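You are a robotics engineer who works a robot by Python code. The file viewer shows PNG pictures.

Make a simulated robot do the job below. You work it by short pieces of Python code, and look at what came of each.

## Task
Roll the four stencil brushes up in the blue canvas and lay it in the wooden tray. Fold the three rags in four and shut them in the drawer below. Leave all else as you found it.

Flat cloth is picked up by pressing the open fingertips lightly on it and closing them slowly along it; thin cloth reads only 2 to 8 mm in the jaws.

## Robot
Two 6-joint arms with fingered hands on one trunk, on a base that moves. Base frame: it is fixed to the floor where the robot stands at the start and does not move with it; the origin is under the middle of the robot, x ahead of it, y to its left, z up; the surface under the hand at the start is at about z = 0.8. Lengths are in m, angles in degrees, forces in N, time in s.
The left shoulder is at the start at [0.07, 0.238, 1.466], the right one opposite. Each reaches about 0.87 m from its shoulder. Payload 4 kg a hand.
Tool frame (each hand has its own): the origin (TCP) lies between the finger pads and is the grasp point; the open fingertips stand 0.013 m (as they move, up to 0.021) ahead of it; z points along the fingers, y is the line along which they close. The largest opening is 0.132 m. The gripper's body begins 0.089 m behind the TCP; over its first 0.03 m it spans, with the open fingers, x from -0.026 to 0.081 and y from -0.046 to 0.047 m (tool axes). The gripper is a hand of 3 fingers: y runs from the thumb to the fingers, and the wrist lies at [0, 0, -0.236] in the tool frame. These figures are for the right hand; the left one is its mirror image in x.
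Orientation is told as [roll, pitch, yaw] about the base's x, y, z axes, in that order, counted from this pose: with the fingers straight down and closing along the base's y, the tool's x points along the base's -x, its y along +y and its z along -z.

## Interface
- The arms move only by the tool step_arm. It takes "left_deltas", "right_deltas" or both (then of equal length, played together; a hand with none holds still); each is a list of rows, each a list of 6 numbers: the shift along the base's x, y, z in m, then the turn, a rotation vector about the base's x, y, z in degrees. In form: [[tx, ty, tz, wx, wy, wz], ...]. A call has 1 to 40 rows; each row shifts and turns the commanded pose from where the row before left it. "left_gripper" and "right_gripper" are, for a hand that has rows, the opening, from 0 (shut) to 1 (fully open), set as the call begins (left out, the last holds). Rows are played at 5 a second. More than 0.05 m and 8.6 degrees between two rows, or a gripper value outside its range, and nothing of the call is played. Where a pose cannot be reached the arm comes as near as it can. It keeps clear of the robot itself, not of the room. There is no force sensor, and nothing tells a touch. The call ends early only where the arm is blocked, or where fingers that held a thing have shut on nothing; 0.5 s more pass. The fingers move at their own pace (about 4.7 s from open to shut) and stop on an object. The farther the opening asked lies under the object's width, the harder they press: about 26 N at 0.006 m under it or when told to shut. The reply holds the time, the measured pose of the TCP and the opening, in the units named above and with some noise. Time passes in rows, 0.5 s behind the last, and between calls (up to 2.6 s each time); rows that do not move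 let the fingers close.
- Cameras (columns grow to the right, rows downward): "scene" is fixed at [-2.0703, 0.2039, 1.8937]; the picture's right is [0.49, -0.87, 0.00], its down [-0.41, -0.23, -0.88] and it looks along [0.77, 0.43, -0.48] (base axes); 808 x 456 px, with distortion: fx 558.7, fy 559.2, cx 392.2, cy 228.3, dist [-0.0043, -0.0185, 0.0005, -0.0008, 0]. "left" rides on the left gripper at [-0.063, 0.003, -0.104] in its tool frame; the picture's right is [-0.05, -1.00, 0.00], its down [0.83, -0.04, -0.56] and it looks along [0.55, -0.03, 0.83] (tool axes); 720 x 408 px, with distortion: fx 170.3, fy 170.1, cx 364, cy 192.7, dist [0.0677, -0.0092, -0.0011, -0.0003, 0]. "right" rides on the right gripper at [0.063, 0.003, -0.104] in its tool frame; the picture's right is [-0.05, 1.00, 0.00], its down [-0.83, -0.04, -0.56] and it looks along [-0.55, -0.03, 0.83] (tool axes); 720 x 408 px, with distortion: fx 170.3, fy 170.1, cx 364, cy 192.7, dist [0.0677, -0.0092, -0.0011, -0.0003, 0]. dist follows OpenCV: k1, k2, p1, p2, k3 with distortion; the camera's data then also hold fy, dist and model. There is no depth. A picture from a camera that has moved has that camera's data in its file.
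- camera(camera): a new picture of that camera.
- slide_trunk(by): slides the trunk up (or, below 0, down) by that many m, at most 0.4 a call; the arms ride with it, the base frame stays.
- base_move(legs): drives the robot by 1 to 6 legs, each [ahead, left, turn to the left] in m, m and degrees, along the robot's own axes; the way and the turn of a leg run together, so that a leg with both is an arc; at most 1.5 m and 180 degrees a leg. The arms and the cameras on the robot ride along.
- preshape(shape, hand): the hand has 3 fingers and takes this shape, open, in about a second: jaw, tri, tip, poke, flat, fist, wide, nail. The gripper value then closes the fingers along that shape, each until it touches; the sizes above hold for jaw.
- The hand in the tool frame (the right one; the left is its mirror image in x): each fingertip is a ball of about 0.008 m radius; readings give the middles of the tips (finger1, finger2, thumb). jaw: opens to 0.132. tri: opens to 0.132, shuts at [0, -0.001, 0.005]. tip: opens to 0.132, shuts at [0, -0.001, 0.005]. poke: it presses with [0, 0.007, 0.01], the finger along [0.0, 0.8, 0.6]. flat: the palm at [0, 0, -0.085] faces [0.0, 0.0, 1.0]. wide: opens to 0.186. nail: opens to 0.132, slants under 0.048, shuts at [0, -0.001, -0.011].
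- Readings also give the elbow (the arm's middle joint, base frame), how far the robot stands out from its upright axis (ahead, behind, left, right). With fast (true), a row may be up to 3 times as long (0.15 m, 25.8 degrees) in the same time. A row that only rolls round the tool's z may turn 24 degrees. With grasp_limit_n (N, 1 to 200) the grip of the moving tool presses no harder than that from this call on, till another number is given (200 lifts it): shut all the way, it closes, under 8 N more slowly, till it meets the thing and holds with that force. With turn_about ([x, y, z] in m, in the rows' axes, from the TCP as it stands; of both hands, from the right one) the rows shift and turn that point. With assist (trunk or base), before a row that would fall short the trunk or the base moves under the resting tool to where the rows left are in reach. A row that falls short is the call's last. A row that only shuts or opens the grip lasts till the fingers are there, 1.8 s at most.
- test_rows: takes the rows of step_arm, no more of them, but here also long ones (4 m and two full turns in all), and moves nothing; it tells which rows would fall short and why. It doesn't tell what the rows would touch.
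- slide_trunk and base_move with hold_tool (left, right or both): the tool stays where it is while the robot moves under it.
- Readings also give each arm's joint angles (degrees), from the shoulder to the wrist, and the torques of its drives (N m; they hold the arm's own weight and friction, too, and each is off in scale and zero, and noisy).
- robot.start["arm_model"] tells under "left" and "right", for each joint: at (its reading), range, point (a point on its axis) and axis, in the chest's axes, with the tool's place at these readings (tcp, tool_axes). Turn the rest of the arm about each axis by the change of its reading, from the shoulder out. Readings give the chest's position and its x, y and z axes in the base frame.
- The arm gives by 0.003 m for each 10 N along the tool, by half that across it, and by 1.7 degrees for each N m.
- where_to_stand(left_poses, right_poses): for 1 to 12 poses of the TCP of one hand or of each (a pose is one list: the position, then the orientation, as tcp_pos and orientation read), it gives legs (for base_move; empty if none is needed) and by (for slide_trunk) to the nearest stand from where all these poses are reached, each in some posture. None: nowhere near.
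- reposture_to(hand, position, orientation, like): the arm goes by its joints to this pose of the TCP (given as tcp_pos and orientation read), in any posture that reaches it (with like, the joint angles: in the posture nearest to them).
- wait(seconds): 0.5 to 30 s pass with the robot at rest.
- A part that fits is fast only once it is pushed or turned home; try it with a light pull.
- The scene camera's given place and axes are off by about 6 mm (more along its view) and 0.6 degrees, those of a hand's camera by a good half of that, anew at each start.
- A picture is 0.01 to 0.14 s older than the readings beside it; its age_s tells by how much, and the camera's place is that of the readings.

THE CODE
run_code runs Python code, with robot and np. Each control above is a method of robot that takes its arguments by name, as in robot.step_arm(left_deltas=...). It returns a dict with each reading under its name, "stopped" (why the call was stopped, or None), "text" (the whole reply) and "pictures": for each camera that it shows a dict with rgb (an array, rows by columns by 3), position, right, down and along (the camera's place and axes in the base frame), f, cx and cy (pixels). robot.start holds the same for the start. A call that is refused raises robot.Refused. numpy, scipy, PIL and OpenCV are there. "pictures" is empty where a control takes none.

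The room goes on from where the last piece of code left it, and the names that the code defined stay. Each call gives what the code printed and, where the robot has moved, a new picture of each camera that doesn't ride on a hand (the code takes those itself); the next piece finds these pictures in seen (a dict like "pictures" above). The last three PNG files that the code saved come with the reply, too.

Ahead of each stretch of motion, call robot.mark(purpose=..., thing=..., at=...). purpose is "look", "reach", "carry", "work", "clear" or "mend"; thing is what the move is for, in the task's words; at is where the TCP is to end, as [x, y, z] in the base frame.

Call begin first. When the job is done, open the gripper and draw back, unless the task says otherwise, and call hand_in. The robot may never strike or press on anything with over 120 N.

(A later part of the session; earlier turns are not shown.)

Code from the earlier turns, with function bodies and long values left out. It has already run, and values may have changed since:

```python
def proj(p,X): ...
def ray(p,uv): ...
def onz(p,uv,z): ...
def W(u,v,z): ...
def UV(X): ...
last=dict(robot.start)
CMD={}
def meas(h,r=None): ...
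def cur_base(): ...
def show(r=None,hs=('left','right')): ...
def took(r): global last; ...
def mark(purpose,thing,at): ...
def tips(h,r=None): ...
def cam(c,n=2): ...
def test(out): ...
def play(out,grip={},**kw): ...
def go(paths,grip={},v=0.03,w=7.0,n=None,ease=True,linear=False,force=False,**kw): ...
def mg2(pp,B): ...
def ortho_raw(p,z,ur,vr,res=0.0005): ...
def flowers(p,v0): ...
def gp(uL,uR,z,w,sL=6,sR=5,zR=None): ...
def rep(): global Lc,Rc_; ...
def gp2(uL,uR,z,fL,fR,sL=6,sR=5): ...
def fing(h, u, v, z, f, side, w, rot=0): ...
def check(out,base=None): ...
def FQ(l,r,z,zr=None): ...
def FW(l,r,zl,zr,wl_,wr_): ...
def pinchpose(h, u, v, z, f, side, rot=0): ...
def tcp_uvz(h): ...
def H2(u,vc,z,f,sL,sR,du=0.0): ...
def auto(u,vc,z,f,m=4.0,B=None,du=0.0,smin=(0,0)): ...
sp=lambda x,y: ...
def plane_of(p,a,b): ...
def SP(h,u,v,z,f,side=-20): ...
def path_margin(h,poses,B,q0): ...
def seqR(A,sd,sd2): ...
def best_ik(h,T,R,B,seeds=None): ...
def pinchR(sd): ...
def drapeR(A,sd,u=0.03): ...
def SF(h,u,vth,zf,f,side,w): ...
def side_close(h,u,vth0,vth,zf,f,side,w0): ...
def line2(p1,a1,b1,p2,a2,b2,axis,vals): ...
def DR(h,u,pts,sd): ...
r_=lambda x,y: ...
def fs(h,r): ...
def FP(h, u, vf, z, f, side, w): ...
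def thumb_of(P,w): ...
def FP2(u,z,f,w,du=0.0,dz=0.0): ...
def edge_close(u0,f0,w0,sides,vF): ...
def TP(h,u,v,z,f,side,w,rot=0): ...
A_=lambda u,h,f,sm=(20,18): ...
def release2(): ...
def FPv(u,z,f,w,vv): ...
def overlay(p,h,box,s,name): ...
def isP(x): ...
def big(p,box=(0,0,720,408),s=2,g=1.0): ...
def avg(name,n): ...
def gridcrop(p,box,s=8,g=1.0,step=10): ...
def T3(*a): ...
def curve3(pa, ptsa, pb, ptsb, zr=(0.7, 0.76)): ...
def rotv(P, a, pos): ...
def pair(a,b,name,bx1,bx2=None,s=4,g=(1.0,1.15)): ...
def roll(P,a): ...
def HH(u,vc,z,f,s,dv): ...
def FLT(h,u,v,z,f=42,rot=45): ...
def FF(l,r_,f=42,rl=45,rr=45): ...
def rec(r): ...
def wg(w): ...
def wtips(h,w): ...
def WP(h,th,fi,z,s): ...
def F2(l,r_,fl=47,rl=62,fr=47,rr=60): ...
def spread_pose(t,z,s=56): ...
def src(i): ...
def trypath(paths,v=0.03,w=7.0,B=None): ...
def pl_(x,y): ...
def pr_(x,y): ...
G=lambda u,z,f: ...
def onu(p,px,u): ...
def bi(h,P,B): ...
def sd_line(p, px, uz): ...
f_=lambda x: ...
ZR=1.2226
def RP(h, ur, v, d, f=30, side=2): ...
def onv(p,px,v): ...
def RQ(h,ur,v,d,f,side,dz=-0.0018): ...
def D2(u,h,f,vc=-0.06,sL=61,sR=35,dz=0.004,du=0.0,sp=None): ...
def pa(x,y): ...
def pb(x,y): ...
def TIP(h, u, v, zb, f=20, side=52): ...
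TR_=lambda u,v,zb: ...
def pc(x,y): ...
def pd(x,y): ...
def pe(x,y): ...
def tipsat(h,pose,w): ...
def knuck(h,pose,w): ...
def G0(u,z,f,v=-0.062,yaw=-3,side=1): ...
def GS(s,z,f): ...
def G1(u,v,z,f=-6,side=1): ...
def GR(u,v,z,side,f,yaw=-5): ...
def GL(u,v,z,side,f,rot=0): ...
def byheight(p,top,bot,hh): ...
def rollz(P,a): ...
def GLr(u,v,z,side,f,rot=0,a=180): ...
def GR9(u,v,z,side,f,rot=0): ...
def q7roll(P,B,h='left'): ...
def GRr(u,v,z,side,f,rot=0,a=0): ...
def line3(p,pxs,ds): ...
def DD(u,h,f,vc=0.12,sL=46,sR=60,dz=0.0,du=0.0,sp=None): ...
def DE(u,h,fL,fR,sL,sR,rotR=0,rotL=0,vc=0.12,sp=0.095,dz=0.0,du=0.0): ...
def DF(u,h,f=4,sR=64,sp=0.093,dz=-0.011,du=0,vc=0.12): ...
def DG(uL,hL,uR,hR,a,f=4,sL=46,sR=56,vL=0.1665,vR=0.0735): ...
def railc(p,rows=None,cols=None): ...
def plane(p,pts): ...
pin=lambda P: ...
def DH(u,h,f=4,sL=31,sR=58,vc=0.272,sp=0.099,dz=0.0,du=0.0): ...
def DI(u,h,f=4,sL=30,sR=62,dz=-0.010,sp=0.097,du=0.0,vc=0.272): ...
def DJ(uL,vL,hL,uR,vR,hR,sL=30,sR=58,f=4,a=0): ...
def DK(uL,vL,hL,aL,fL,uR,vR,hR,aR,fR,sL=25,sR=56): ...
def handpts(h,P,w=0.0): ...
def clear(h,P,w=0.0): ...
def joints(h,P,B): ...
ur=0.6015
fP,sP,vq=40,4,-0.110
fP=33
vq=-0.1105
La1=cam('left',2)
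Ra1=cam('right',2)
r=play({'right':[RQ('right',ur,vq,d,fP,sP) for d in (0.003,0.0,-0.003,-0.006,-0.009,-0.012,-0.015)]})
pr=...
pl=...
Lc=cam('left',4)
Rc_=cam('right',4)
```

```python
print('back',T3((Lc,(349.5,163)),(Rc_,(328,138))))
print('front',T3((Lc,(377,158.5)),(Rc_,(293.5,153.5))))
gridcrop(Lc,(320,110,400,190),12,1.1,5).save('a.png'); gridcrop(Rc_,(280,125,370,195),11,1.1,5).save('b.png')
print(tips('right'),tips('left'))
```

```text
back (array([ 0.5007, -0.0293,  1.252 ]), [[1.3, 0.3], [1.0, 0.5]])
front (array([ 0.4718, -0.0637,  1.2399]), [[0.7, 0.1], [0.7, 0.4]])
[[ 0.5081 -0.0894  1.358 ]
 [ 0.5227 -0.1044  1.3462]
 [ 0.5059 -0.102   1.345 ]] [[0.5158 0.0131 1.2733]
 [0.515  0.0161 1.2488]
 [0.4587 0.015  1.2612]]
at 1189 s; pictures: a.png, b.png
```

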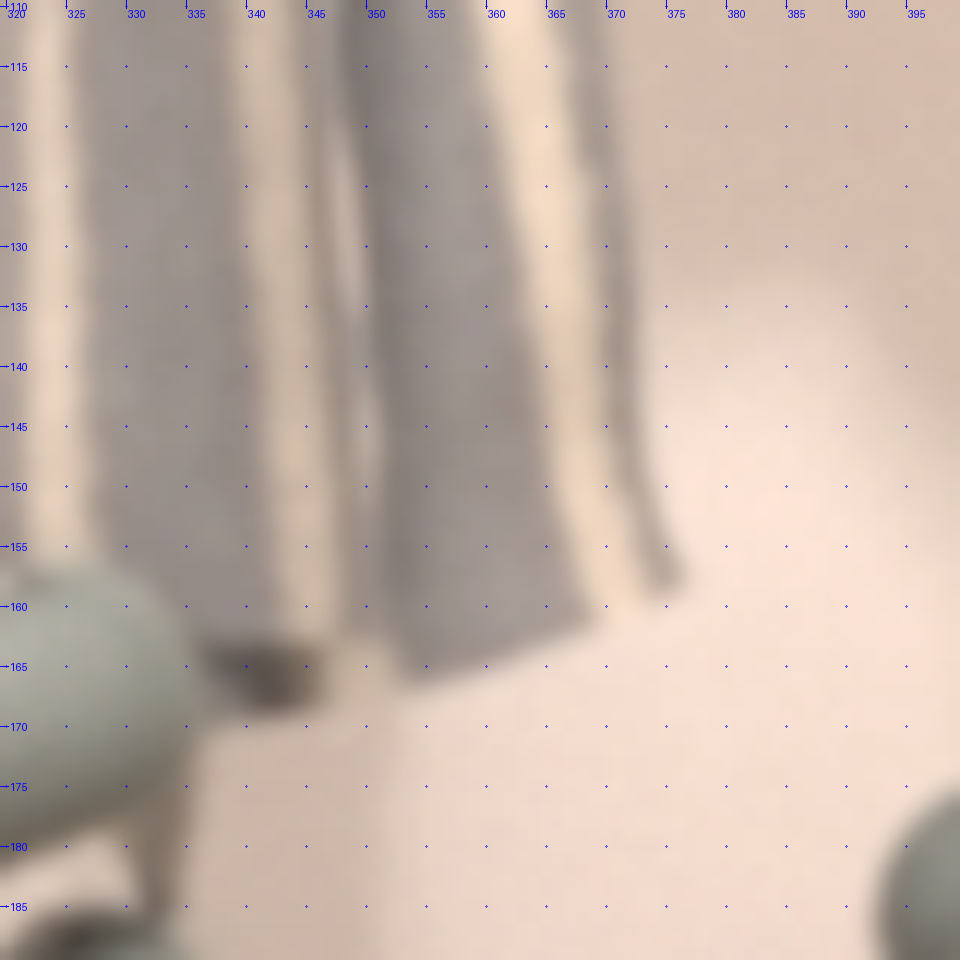

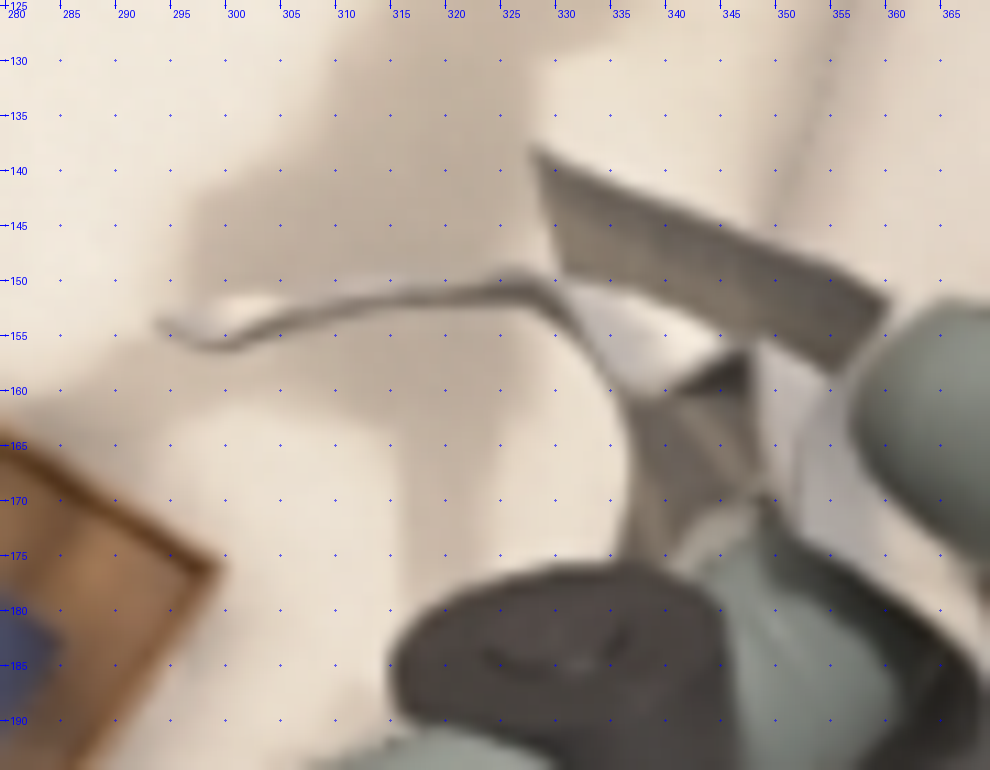

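```python
Pn=pin(meas('right')) if isinstance(meas('right'),tuple) else pin(CMD['right']); print(UV(Pn).round(4))
def onsph(p,px_,C,R,far=True):
    d=ray(p,px_); d=d/np.linalg.norm(d); o=np.array(p['position'])-C; b=o@d; q=b*b-(o@o-R*R)
    if q<0: return None
    return np.array(p['position'])+d*(-b+(np.sqrt(q) if far else -np.sqrt(q)))
for X in [(0.5007,-0.0293,1.252),(0.4718,-0.0637,1.2399)]: print(np.linalg.norm(W(*X)-Pn).round(4))
for px_,R in [((293.5,153.5),0.1215),((300,156),0.1205),((310,153.5),0.120),((320,152.5),0.121),((328,152.5),0.122),((333,156),0.124),((336.5,165),0.127),((335,175),0.132)]:
    X=onsph(Rc_,px_,Pn,R); print(px_,UV(X).round(3),np.round(proj(Lc,X),1))
print('back hem')
for px_,R in [((328,138),0.1225),((330.5,149),0.122)]:
    X=onsph(Rc_,px_,Pn,R); print(px_,UV(X).round(3),np.round(proj(Lc,X),1))
print('from left')
for px_,R in [((369,162),0.120),((360,164.5),0.121),((353,167),0.123),((345,169),0.127),((336,170),0.135)]:
    for far in (False,True):
        X=onsph(Lc,px_,Pn,R,far); print(px_,far,None if X is None else (UV(X).round(3),np.round(proj(Rc_,X),1)))
for px_,R in [((343,162.5),0.122),((335,163),0.125),((307,162),0.15)]:
    for far in (False,True):
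        X=onsph(Lc,px_,Pn,R,far); print('back',px_,far,None if X is None else (UV(X).round(3),np.round(proj(Rc_,X),1)))
print('rail crossing',onu(Lc,(270,155),ur).round(3),'far end',onu(Rc_,(336,330),ur).round(3))
```

```text
[ 0.5114 -0.098   1.3479]
0.1185
0.12
(293.5, 153.5) [ 0.471 -0.063  1.239] [378.2 159.8]
(300, 156) [ 0.479 -0.062  1.238] [371.7 160.7]
(310, 153.5) [ 0.488 -0.054  1.239] [363.6 163.1]
(320, 152.5) [ 0.499 -0.046  1.239] [353.6 165.8]
(328, 152.5) [ 0.508 -0.041  1.24 ] [344.4 167.2]
(333, 156) [ 0.517 -0.042  1.238] [336.5 168.6]
(336.5, 165) [ 0.527 -0.049  1.232] [328.1 169. ]
(335, 175) [ 0.533 -0.06   1.223] [325.8 169.9]
back hem
(328, 138) [ 0.5   -0.027  1.248] [351.3 167.7]
(330.5, 149) [ 0.509 -0.037  1.243] [343.  167.5]
from left
(369, 162) False (array([ 0.484, -0.025,  1.257]), array([318.9, 126. ]))
(369, 162) True (array([ 0.482, -0.055,  1.24 ]), array([305., 152.]))
(360, 164.5) False (array([ 0.492, -0.023,  1.255]), array([324.9, 129.5]))
(360, 164.5) True (array([ 0.492, -0.053,  1.237]), array([312.8, 154.8]))
(353, 167) False (array([ 0.498, -0.02 ,  1.254]), array([330. , 130.4]))
(353, 167) True (array([ 0.5  , -0.051,  1.235]), array([318.5, 156.7]))
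(345, 169) False (array([ 0.504, -0.007,  1.259]), array([338.7, 123.1]))
(345, 169) True (array([ 0.509, -0.058,  1.228]), array([321.8, 165.7]))
(336, 170) False (array([0.508, 0.013, 1.271]), array([350. , 107.6]))
(336, 170) True (array([ 0.523, -0.073,  1.216]), array([324.2, 180.9]))
back (343, 162.5) False (array([ 0.506, -0.01 ,  1.264]), array([341. , 123.8]))
back (343, 162.5) True (array([ 0.513, -0.069,  1.229]), array([322., 174.]))
back (335, 163) False (array([ 0.511, -0.002,  1.267]), array([347.4, 120.2]))
back (335, 163) True (array([ 0.523, -0.072,  1.226]), array([327.3, 179.7]))
back (307, 162) False (array([0.517, 0.041, 1.293]), array([371.2,  82.9]))
back (307, 162) True (array([ 0.568, -0.1  ,  1.209]), array([343.3, 208.9]))
rail crossing [ 0.602 -0.076  1.23 ] far end [ 0.602 -0.254  1.223]
at 1189 s; pictures: none, as the robot has not moved
```

```python
pr=[GR9(0.465,-0.075,1.325,45,32,11),GR9(0.42,-0.05,1.245,52,20,3),GR9(0.385,-0.045,1.16,55,9,0)]
pl=[GL(0.455,0.055,1.24,84,0,0),GL(0.415,0.095,1.16,84,0,0),GL(0.38,0.105,1.08,84,0,0)]
print([joints('right',p,cur_base()) for p in pr]); print([joints('left',p,cur_base()) for p in pl])
print(trypath({'right':pr,'left':pl},0.016,4.5))
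```

```text
[(np.float64(9.7), [47, 10, 0, 87, 62, -105, 3], np.float64(-0.256), np.float64(-0.12)), (np.float64(12.4), [33, 8, 0, 94, 63, -103, 13], np.float64(-0.239), np.float64(-0.12)), (np.float64(15.2), [24, 8, 0, 92, 64, -100, 14], np.float64(-0.239), np.float64(-0.12))]
[(np.float64(16.4), [38, 1, 0, 63, 85, -91, 12], np.float64(0.216), np.float64(0.29)), (np.float64(18.4), [29, 6, 0, 64, 89, -92, 3], np.float64(0.216), np.float64(0.33)), (np.float64(17.3), [24, 6, 0, 57, 90, -92, -9], np.float64(0.216), np.float64(0.34))]
check right rows 18 min margin 7.9 at 0 worst err 0.0001 q end [  24.    8.    0.   92.   64. -100.   14.]
check left rows 18 min margin 14.6 at 0 worst err 0.0000 q end [ 24.   6.   0.  57.  90. -92.  -9.]
True
at 1189 s; pictures: none, as the robot has not moved
```

```python
mark('carry','grey striped rag',pr[-1][0])
go({'right':pr,'left':pl},v=0.016,w=4.5)
took(robot.wait(seconds=1.5))
Lc=cam('left',4); Rc_=cam('right',4)
gridcrop(Lc,(270,0,470,240),5,1.1).save('a.png'); gridcrop(Rc_,(240,80,460,340),4.6,1.2).save('b.png')
```

```text
check right rows 18 min margin 7.9 at 0 worst err 0.0001 q end [  24.    8.    0.   92.   64. -100.   14.]
check left rows 18 min margin 14.6 at 0 worst err 0.0000 q end [ 24.   6.   0.  57.  90. -92.  -9.]
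t 1192.8 stopped None base [-0.1521, 0.0605, -4.8] chest z 1.4602
right uvz [ 0.3848 -0.0432  1.1614] err mm [-0.2  1.8  1.4] rot err [-0.1 -0.1  0.1] w 0.0 q [23.6, 7.5, 0.0, 93.2, 63.9, -100.0, 14.5] tq [13.84, 1.72, -0.14, 6.56, 0.7, 0.31, 0.05]
left uvz [0.3788 0.1063 1.0805] err mm [-1.2  1.3  0.5] rot err [ 0.2 -0.   0.1] w 0.0406 q [23.1, 6.7, 0.0, 59.0, 89.7, -92.1, -8.1] tq [13.06, 1.53, 0.37, 5.6, 0.91, -0.19, 0.12]
at 1195 s; pictures: scene, a.png, b.png
```

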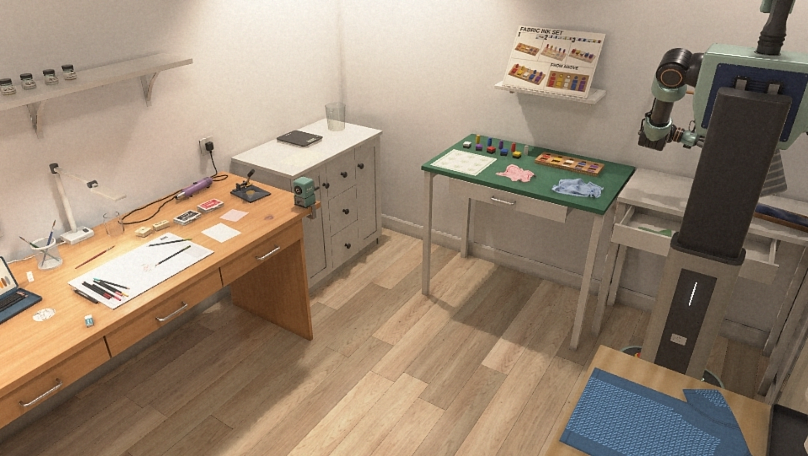

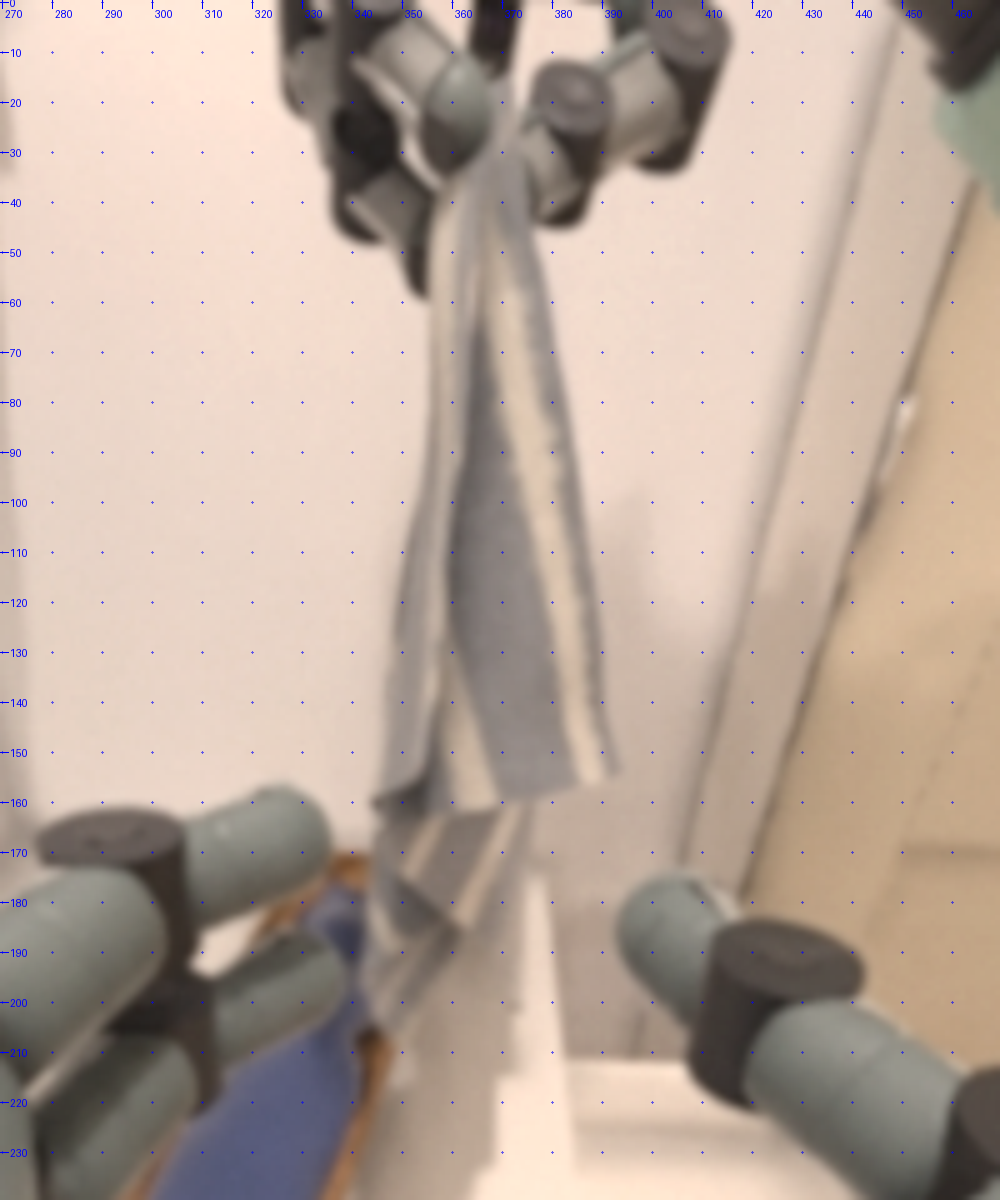

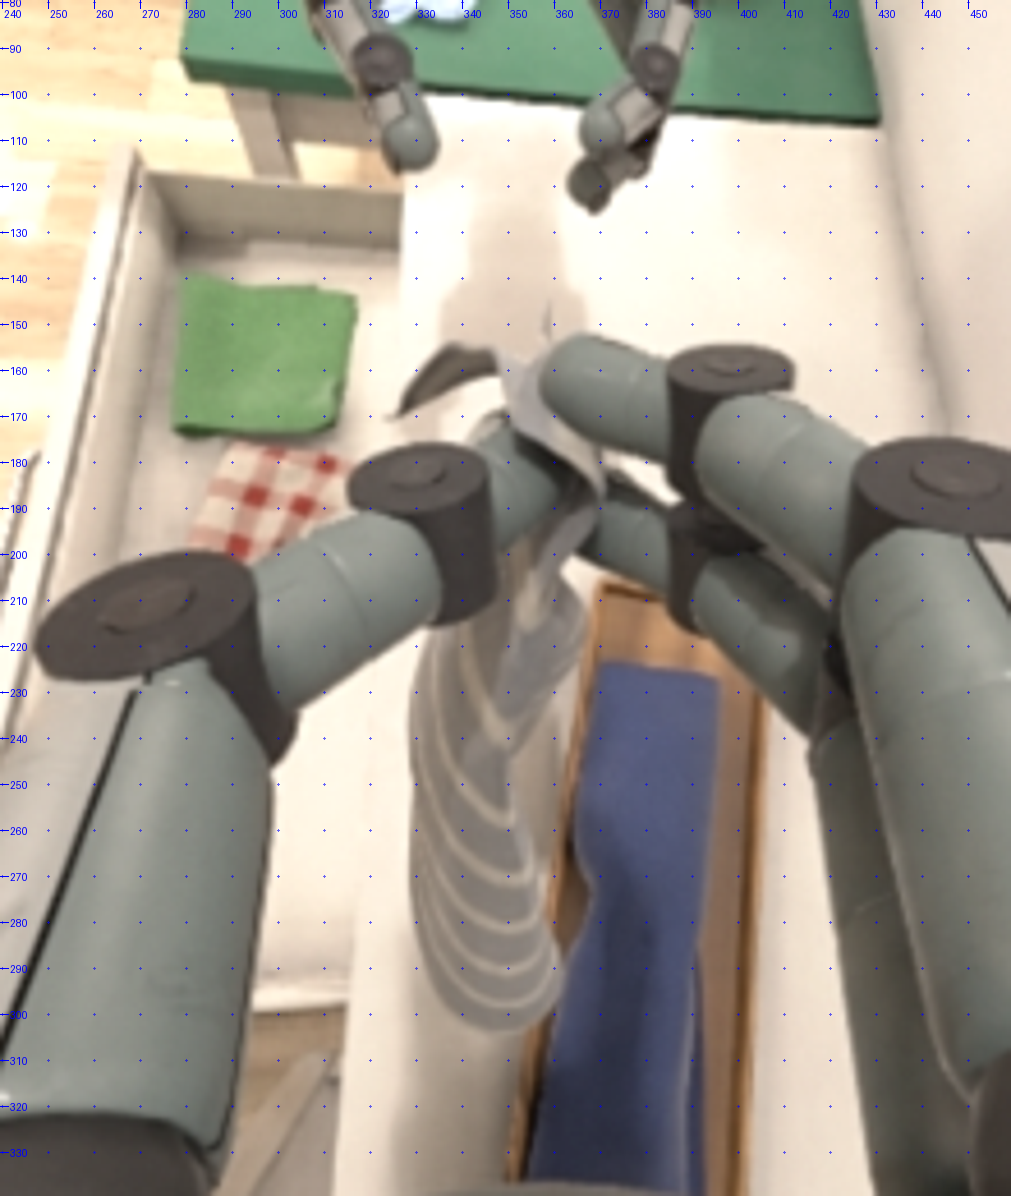

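```python
Lc=cam('left',8); Rc_=cam('right',8)
gridcrop(Lc,(325,110,405,215),10,1.15,5).save('a.png'); gridcrop(Rc_,(310,130,385,190),13,1.0,5).save('b.png')
print('front',T3((Lc,(394,154)),(Rc_,(323.5,170))))
print('back',T3((Lc,(356,154)),(Rc_,(359,145))))
Pn=pin(meas('right')); print(UV(Pn))
```

```text
front (array([0.3441, 0.0184, 1.0631]), [[0.1, -0.0], [0.1, 0.0]])
back (array([0.3891, 0.0506, 1.0776]), [[-1.7, -0.2], [-1.2, -0.0]])
[ 0.3852 -0.0392  1.1587]
at 1196 s; pictures: a.png, b.png
```

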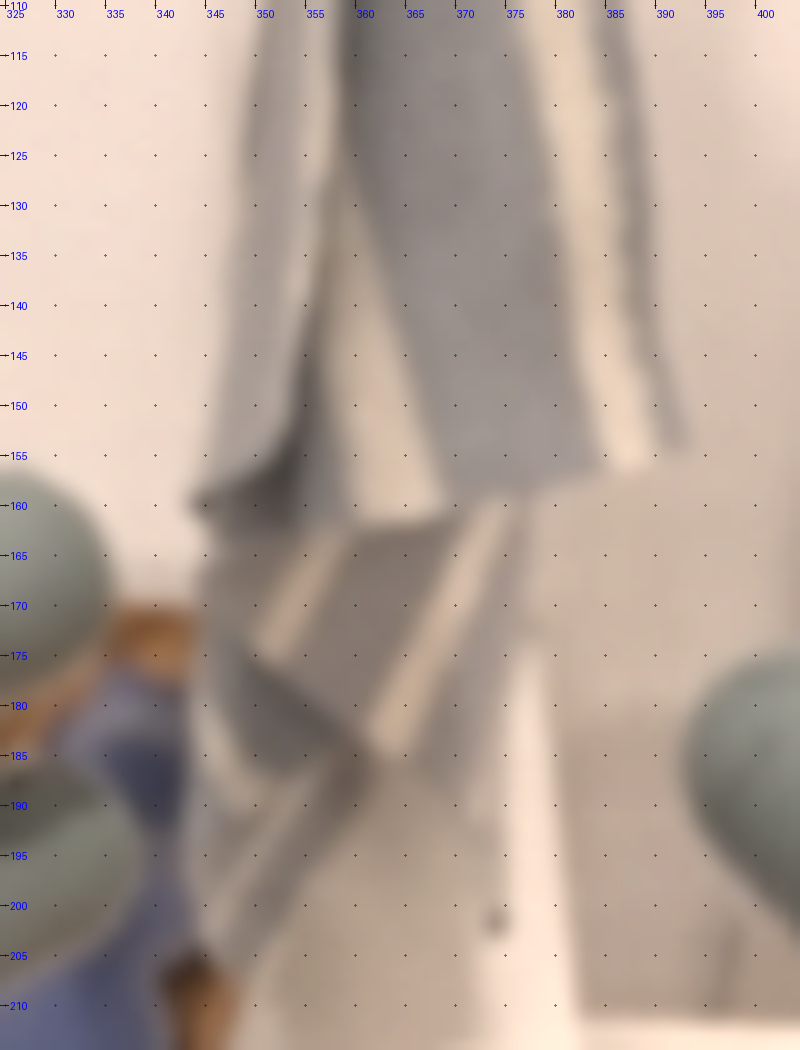

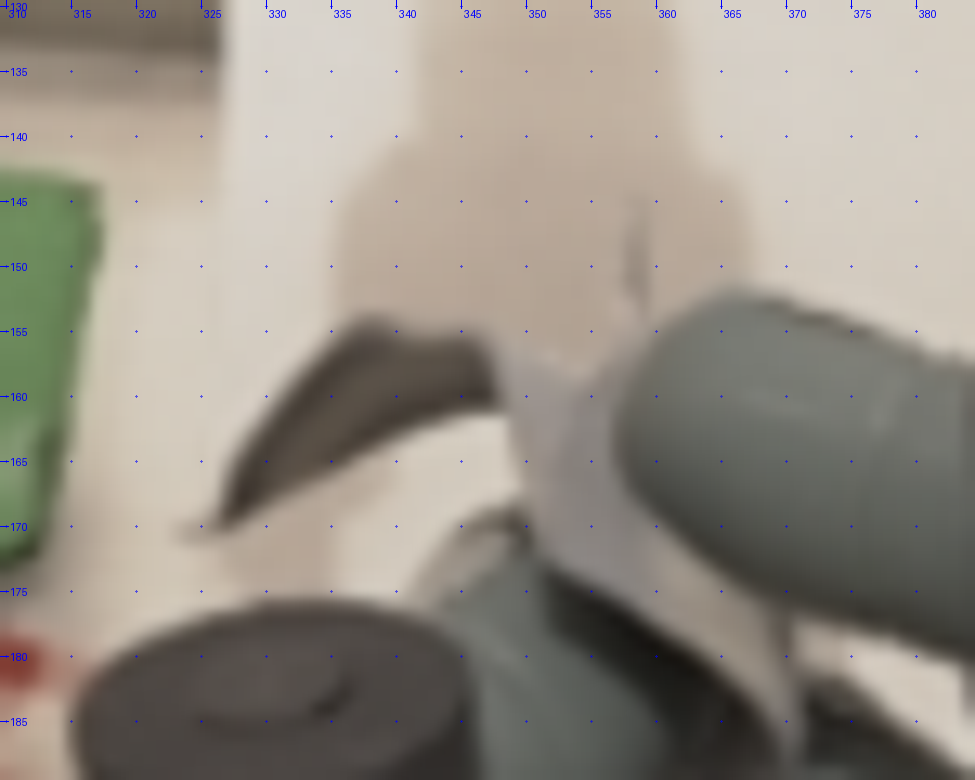

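```python
mark('reach','grey striped rag, its two left corners',W(0.39,0.028,1.081))
go({'left':[GL(0.371,0.06,1.078,87,0,0),GL(0.371,0.002,1.076,88,0,0)]},{'left':0.072},v=0.013,w=4); print(tips('left'))
Lc=cam('left',4); Rc_=cam('right',4)
gridcrop(Lc,(290,90,470,270),5.5,1.1,10).save('a.png'); gridcrop(Rc_,(290,120,400,210),9,1.0,10).save('b.png')
```

```text
check left rows 10 min margin 5.8 at 9 worst err 0.0001 q end [ 23.  -5.   0.  55.  84. -86. -12.]
t 1198.2 stopped None base [-0.1521, 0.0605, -4.8] chest z 1.4602
left uvz [0.3704 0.0028 1.0772] err mm [-0.6  0.8  1.2] rot err [ 0.2 -0.2 -0. ] w 0.0706 q [22.5, -4.7, 0.0, 56.6, 84.1, -86.5, -11.2] tq [12.69, -1.37, 0.34, 5.62, 0.89, -0.2, 0.12]
[[ 0.4146 -0.0024  1.0891]
 [ 0.413  -0.0012  1.0647]
 [ 0.3247 -0.0016  1.0767]]
at 1198 s; pictures: scene, a.png, b.png
```

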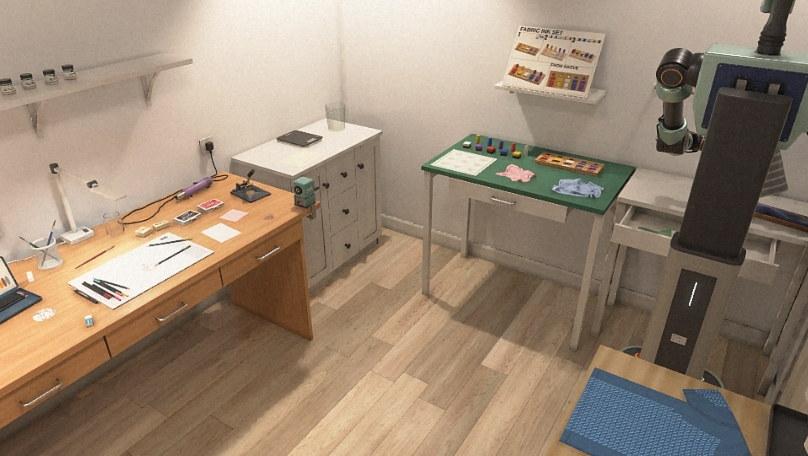

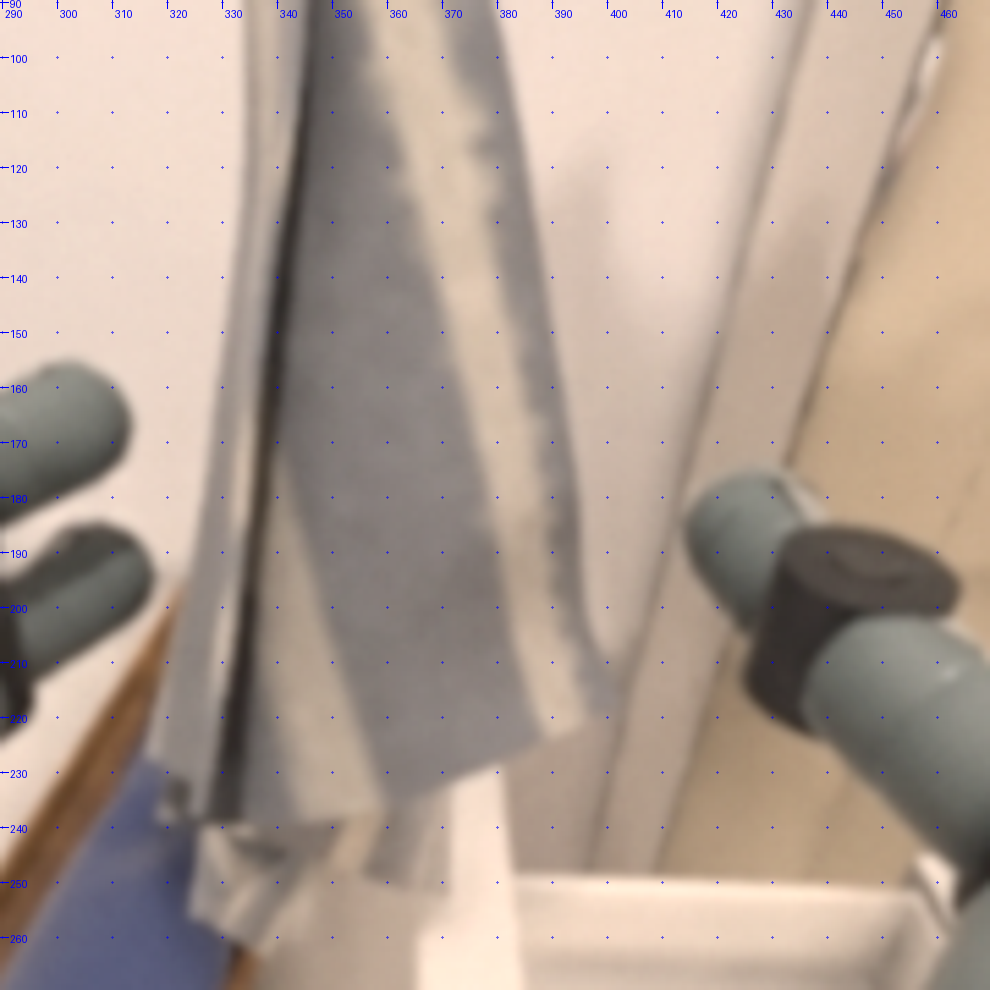

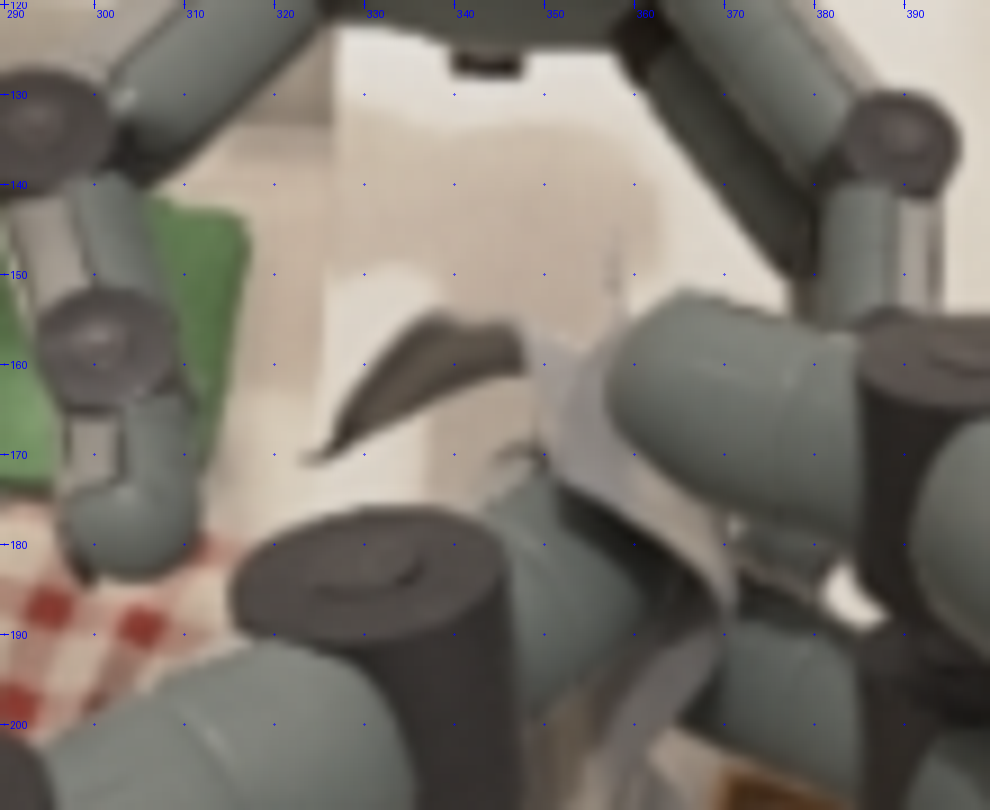

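```python
def TH(u,v,z,w,rot,side=88):
    _,R=GL(0,0,0,side,0,rot); return (W(u,v,z)-R@np.array([0,-(w/2+0.0095),0.0045]),R)
print(UV(CMD['left'][0]+CMD['left'][1]@np.array([0,-(0.0706/2+0.0095),0.0045])))
rows=[TH(0.330,-0.003,1.076,0.066,5),TH(0.337,-0.004,1.076,0.060,10),TH(0.344,-0.004,1.076,0.053,15),TH(0.351,-0.003,1.076,0.046,20)]
check({'left':rows}); print(test({'left':rows})[:100])
r=play({'left':rows},{'left':0.046}); show(r,['left']); print(tips('left'))
La1=cam('left',3); Ra1=cam('right',3)
pair(La1,Ra1,'a.png',(290,110,470,290),(280,100,400,220),s=5,g=(1.1,1.0))
```

```text
[ 0.3262 -0.0025  1.0758]
check left rows 4 min margin 3.0 at 3 worst err 0.0000 q end [  8.  -6.   0.  76.  84. -68.  -6.]
every row is in reach
left fingertips at the last pose, as now bent (base frame): [[0.423, -0.008, 1
t 1199.5 stopped None base [-0.1521, 0.0605, -4.8] chest z 1.4602
left uvz [0.3791 0.0134 1.0774] err mm [-0.9  1.   1.2] rot err [ 0.2  0.2 -0.2] w 0.0451 q [7.6, -6.3, 0.0, 76.6, 83.7, -68.2, -5.3] tq [9.91, -1.81, 0.33, 5.46, 0.94, -0.2, 0.04]
[[ 0.4101  0.0193  1.0893]
 [ 0.409   0.0191  1.0655]
 [ 0.3504 -0.001   1.0775]]
at 1200 s; pictures: scene, a.png
```

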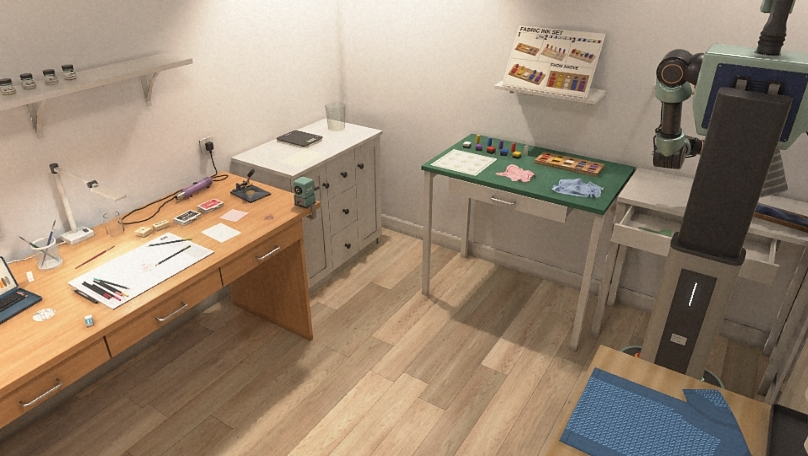

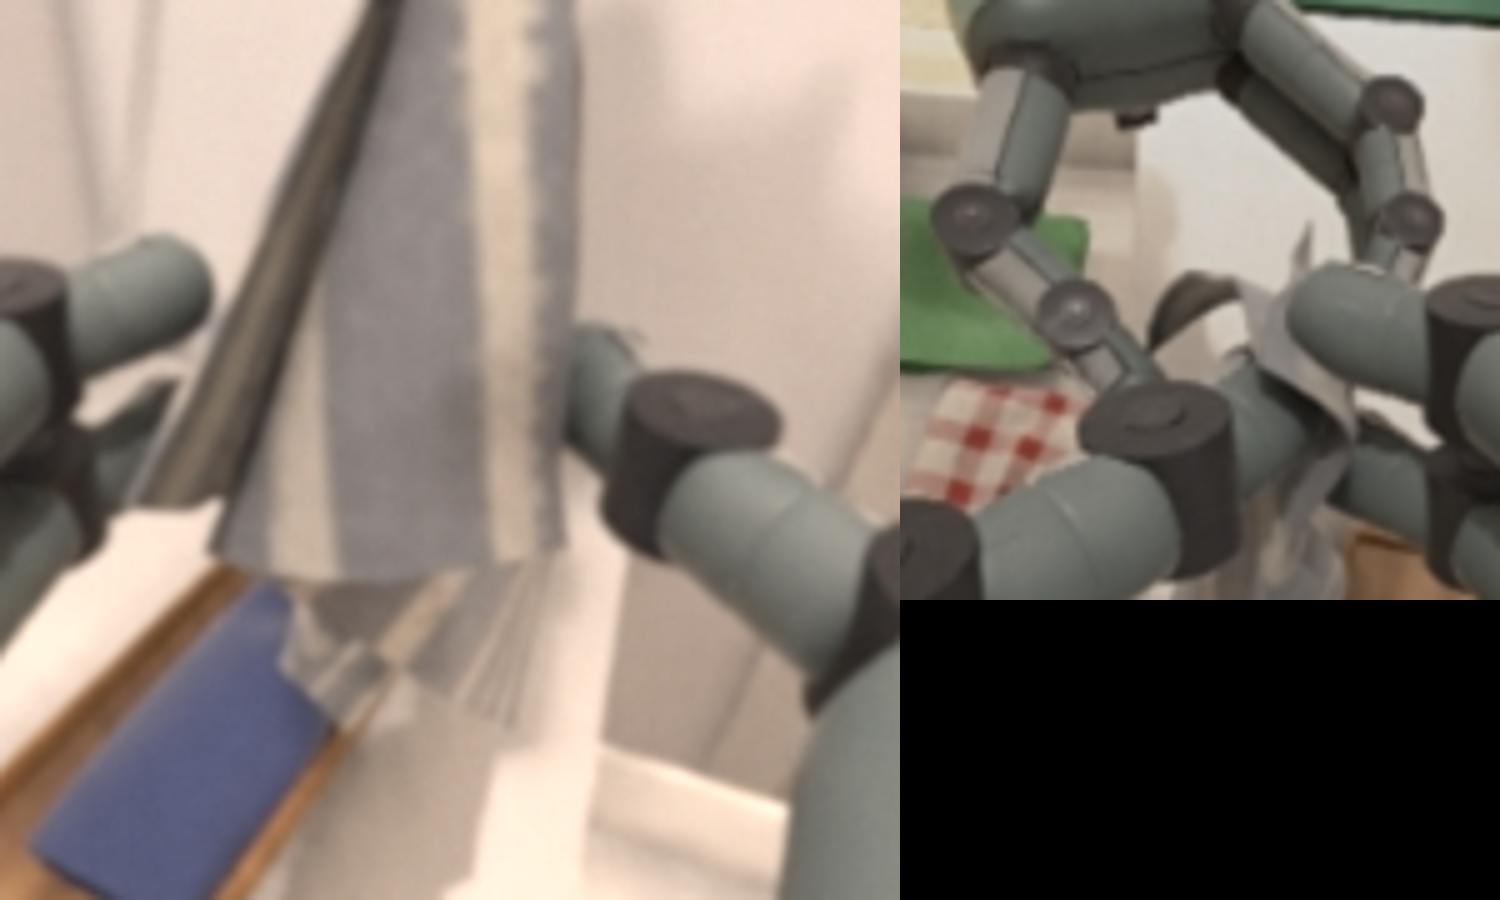

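```python
rows=[TH(0.356,0.004,1.076,0.0405,20),TH(0.361,0.012,1.077,0.035,19),TH(0.365,0.020,1.078,0.030,17),TH(0.369,0.028,1.079,0.024,15),TH(0.373,0.034,1.080,0.019,12),TH(0.376,0.038,1.081,0.018,9)]
check({'left':rows})
r=play({'left':rows},{'left':0.018}); show(r,['left']); print(tips('left'))
took(robot.wait(seconds=0.6))
La1=cam('left',4); Ra1=cam('right',4)
gridcrop(La1,(300,110,440,260),6.5,1.1,10).save('a.png'); gridcrop(Ra1,(300,110,400,200),10,1.0,10).save('b.png')
```

```text
check left rows 6 min margin 3.9 at 0 worst err 0.0000 q end [ 19.  -0.   0.  62.  89. -80.  -9.]
SHORT ['stopped in row 6 (left hand): the held thing left the tool; the commanded pose is now the measured one']
t 1201.7 stopped stopped in row 6 (left hand): the held thing left the tool; the commanded pose is now the measured one base [-0.1521, 0.0605, -4.8] chest z 1.4602
left uvz [0.3905 0.0437 1.0812] err mm [0. 0. 0.] rot err [0. 0. 0.] w 0.0185 q [15.5, -0.9, 0.0, 67.3, 89.0, -77.0, -7.0] tq [11.49, -0.45, 0.32, 5.49, 0.83, -0.18, 0.12]
[[0.4083 0.0415 1.0932]
 [0.41   0.0423 1.0689]
 [0.3704 0.0346 1.0809]]
at 1203 s; pictures: scene, a.png, b.png
```

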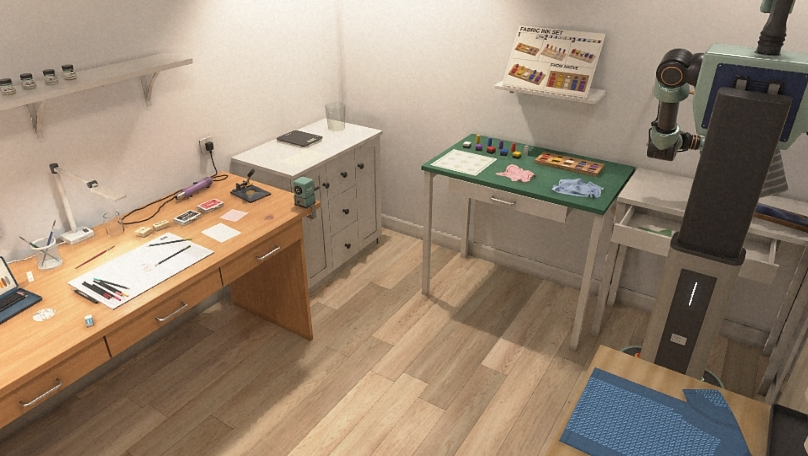

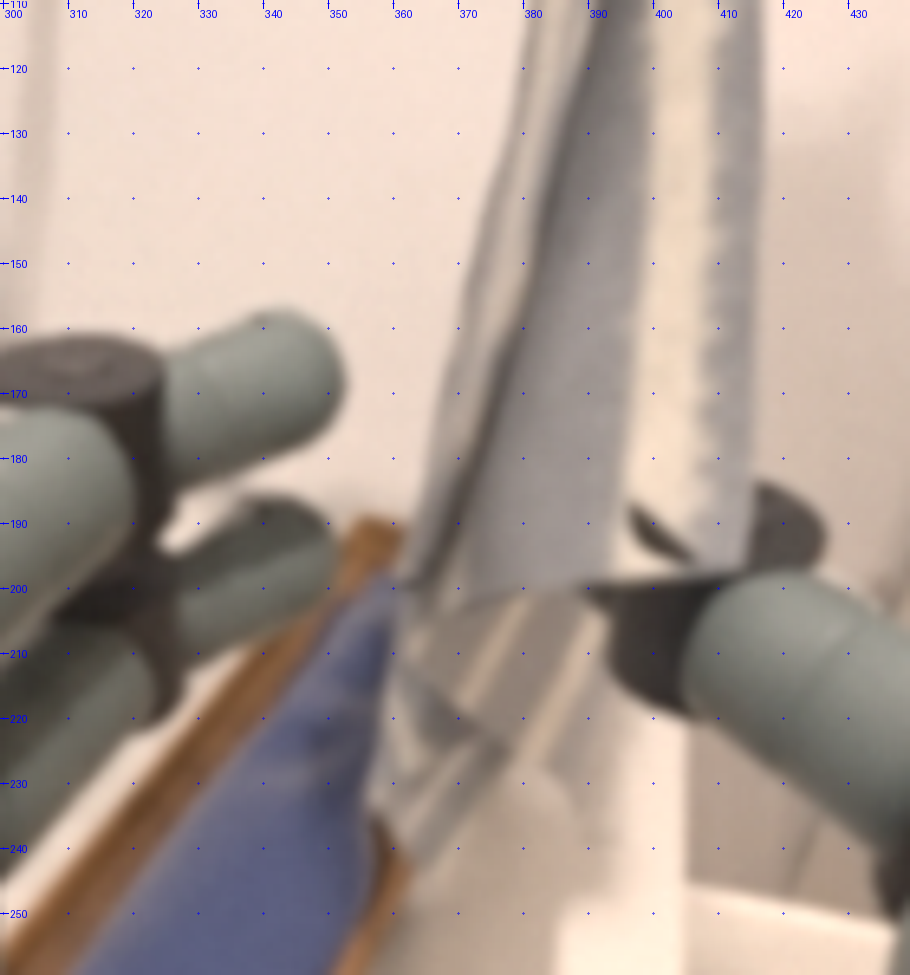

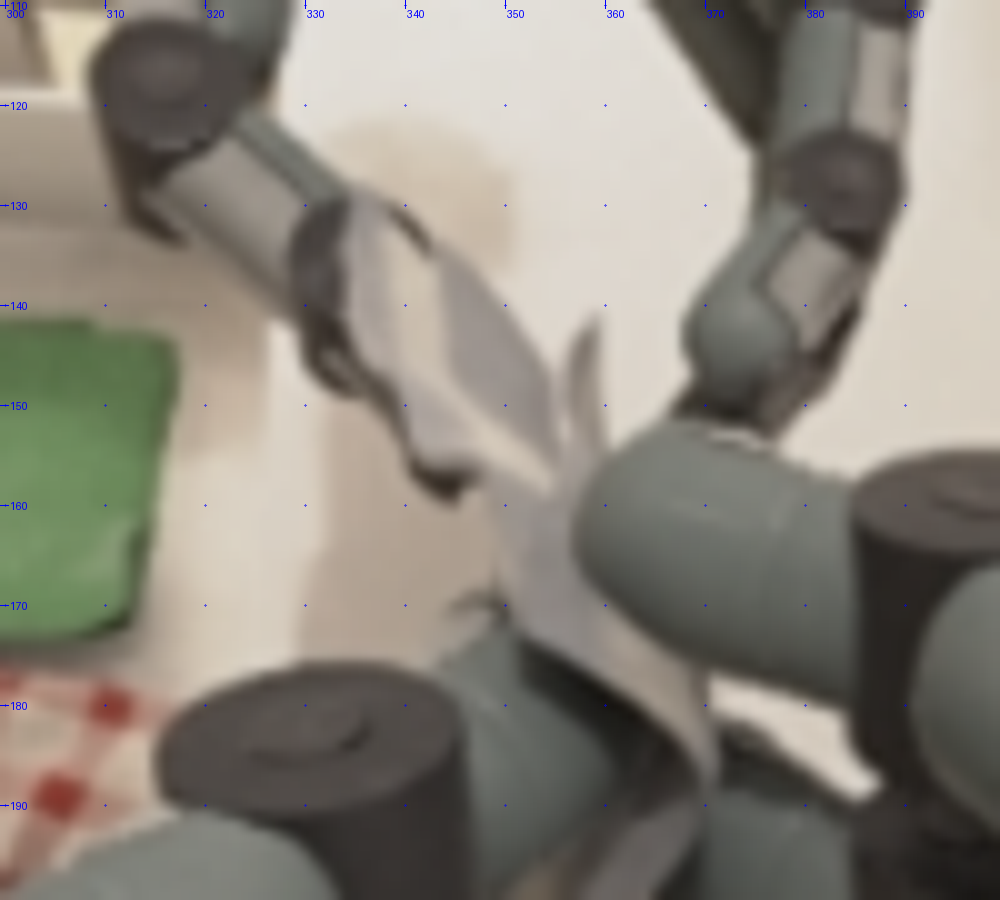

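```python
print('front',T3((La1,(414,197)),(Ra1,(334,128.5))),'back',T3((La1,(360,199)),(Ra1,(359,141))))
rows=[TH(0.3725,0.033,1.083,0.018,9,85),TH(0.3745,0.032,1.085,0.018,4,82),TH(0.376,0.031,1.087,0.018,-2,78),TH(0.3775,0.030,1.088,0.018,-7,75),TH(0.3785,0.030,1.089,0.018,-12,72)]
check({'left':rows})
r=play({'left':rows}); show(r,['left']); print(tips('left'))
took(robot.wait(seconds=0.6))
La1=cam('left',4); Ra1=cam('right',4)
gridcrop(La1,(280,80,430,240),6.2,1.1,10).save('a.png'); gridcrop(Ra1,(300,100,400,190),10,1.0,10).save('b.png')
```

```text
front (array([0.3583, 0.0609, 1.0925]), [[1.7, 0.2], [0.7, 0.2]]) back (array([0.3908, 0.0547, 1.0794]), [[0.7, 0.2], [0.4, -0.0]])
check left rows 5 min margin 8.4 at 0 worst err 0.0000 q end [ 37.  -3.   0.  47.  68. -97.  -8.]
t 1206.3 stopped None base [-0.1521, 0.0605, -4.8] chest z 1.4602
left uvz [0.3974 0.0304 1.0901] err mm [-0.   0.  -0.3] rot err [-0.2 -0.1 -0.3] w 0.0165 q [36.9, -3.2, 0.0, 48.0, 68.7, -97.5, -8.2] tq [15.15, -1.67, 0.32, 5.51, 0.84, -0.12, 0.13]
[[0.412  0.018  1.1001]
 [0.4135 0.0244 1.0772]
 [0.3793 0.0296 1.0886]]
at 1207 s; pictures: scene, a.png, b.png
```

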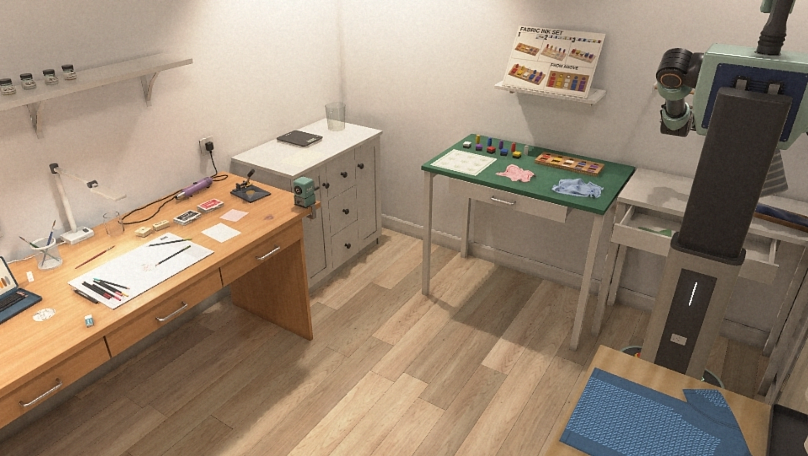

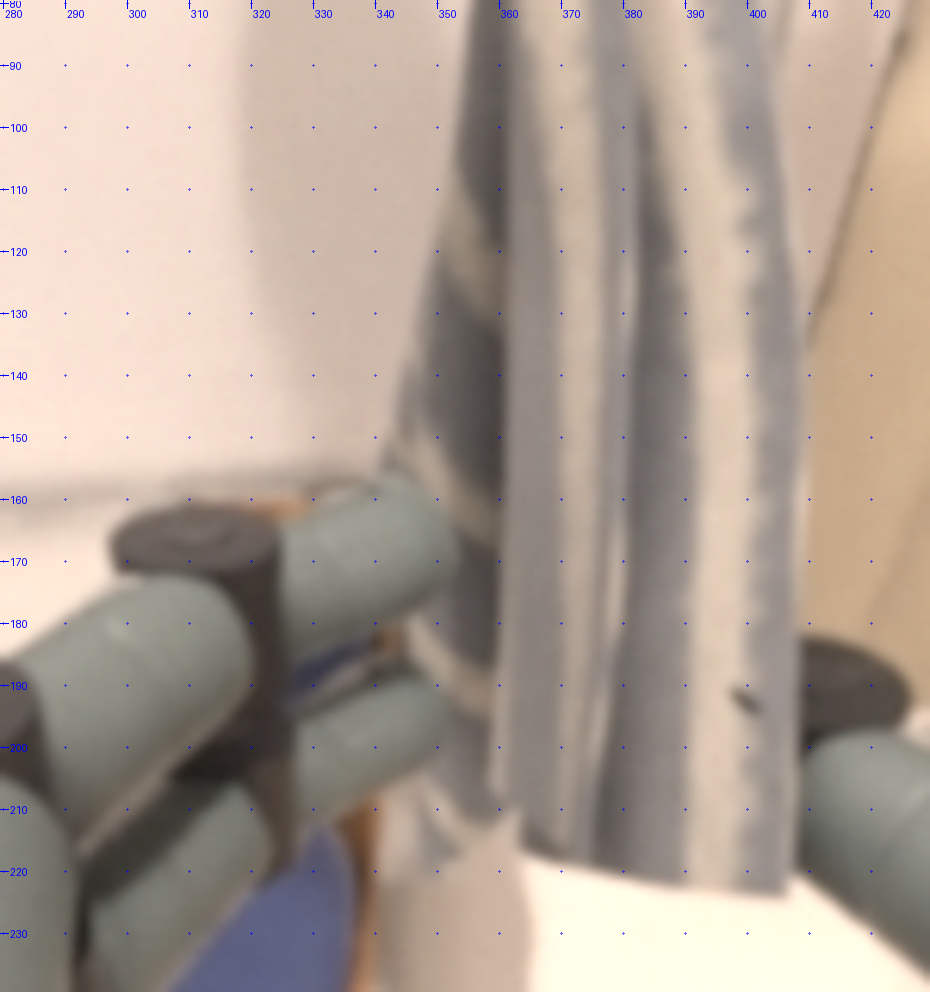

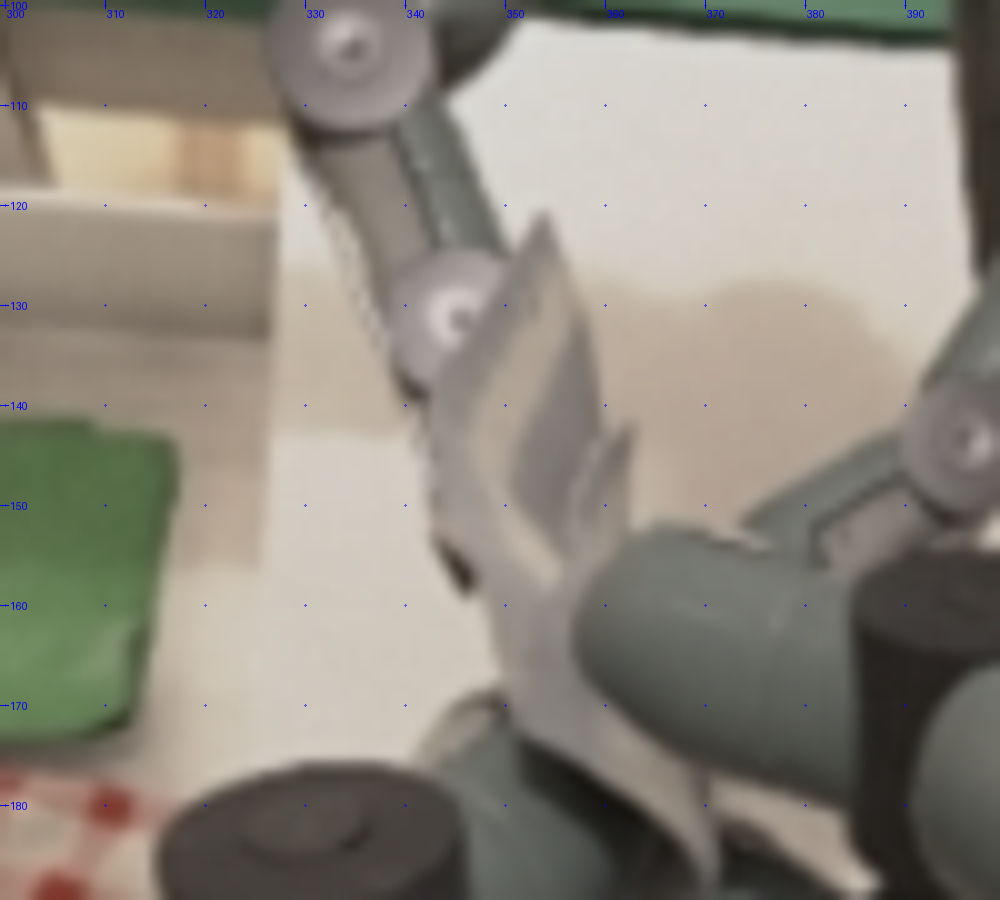

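```python
print('front',T3((La1,(406,224)),(Ra1,(354,120.5))),'back',T3((La1,(372,218)),(Ra1,(362.5,142))),T3((La1,(376,210)),(Ra1,(362.5,142))))
print(np.round(proj(La1,W(0.393,0.053,1.079)),1))
```

```text
front (array([0.3826, 0.0677, 1.1012]), [[0.3, 0.0], [0.1, 0.1]]) back (array([0.3954, 0.0508, 1.0822]), [[0.9, 0.0], [0.4, 0.1]]) (array([0.3936, 0.0476, 1.0869]), [[-1.0, -0.0], [-0.5, -0.2]])
[376.7 222.7]
at 1207 s; pictures: none, as the robot has not moved
```

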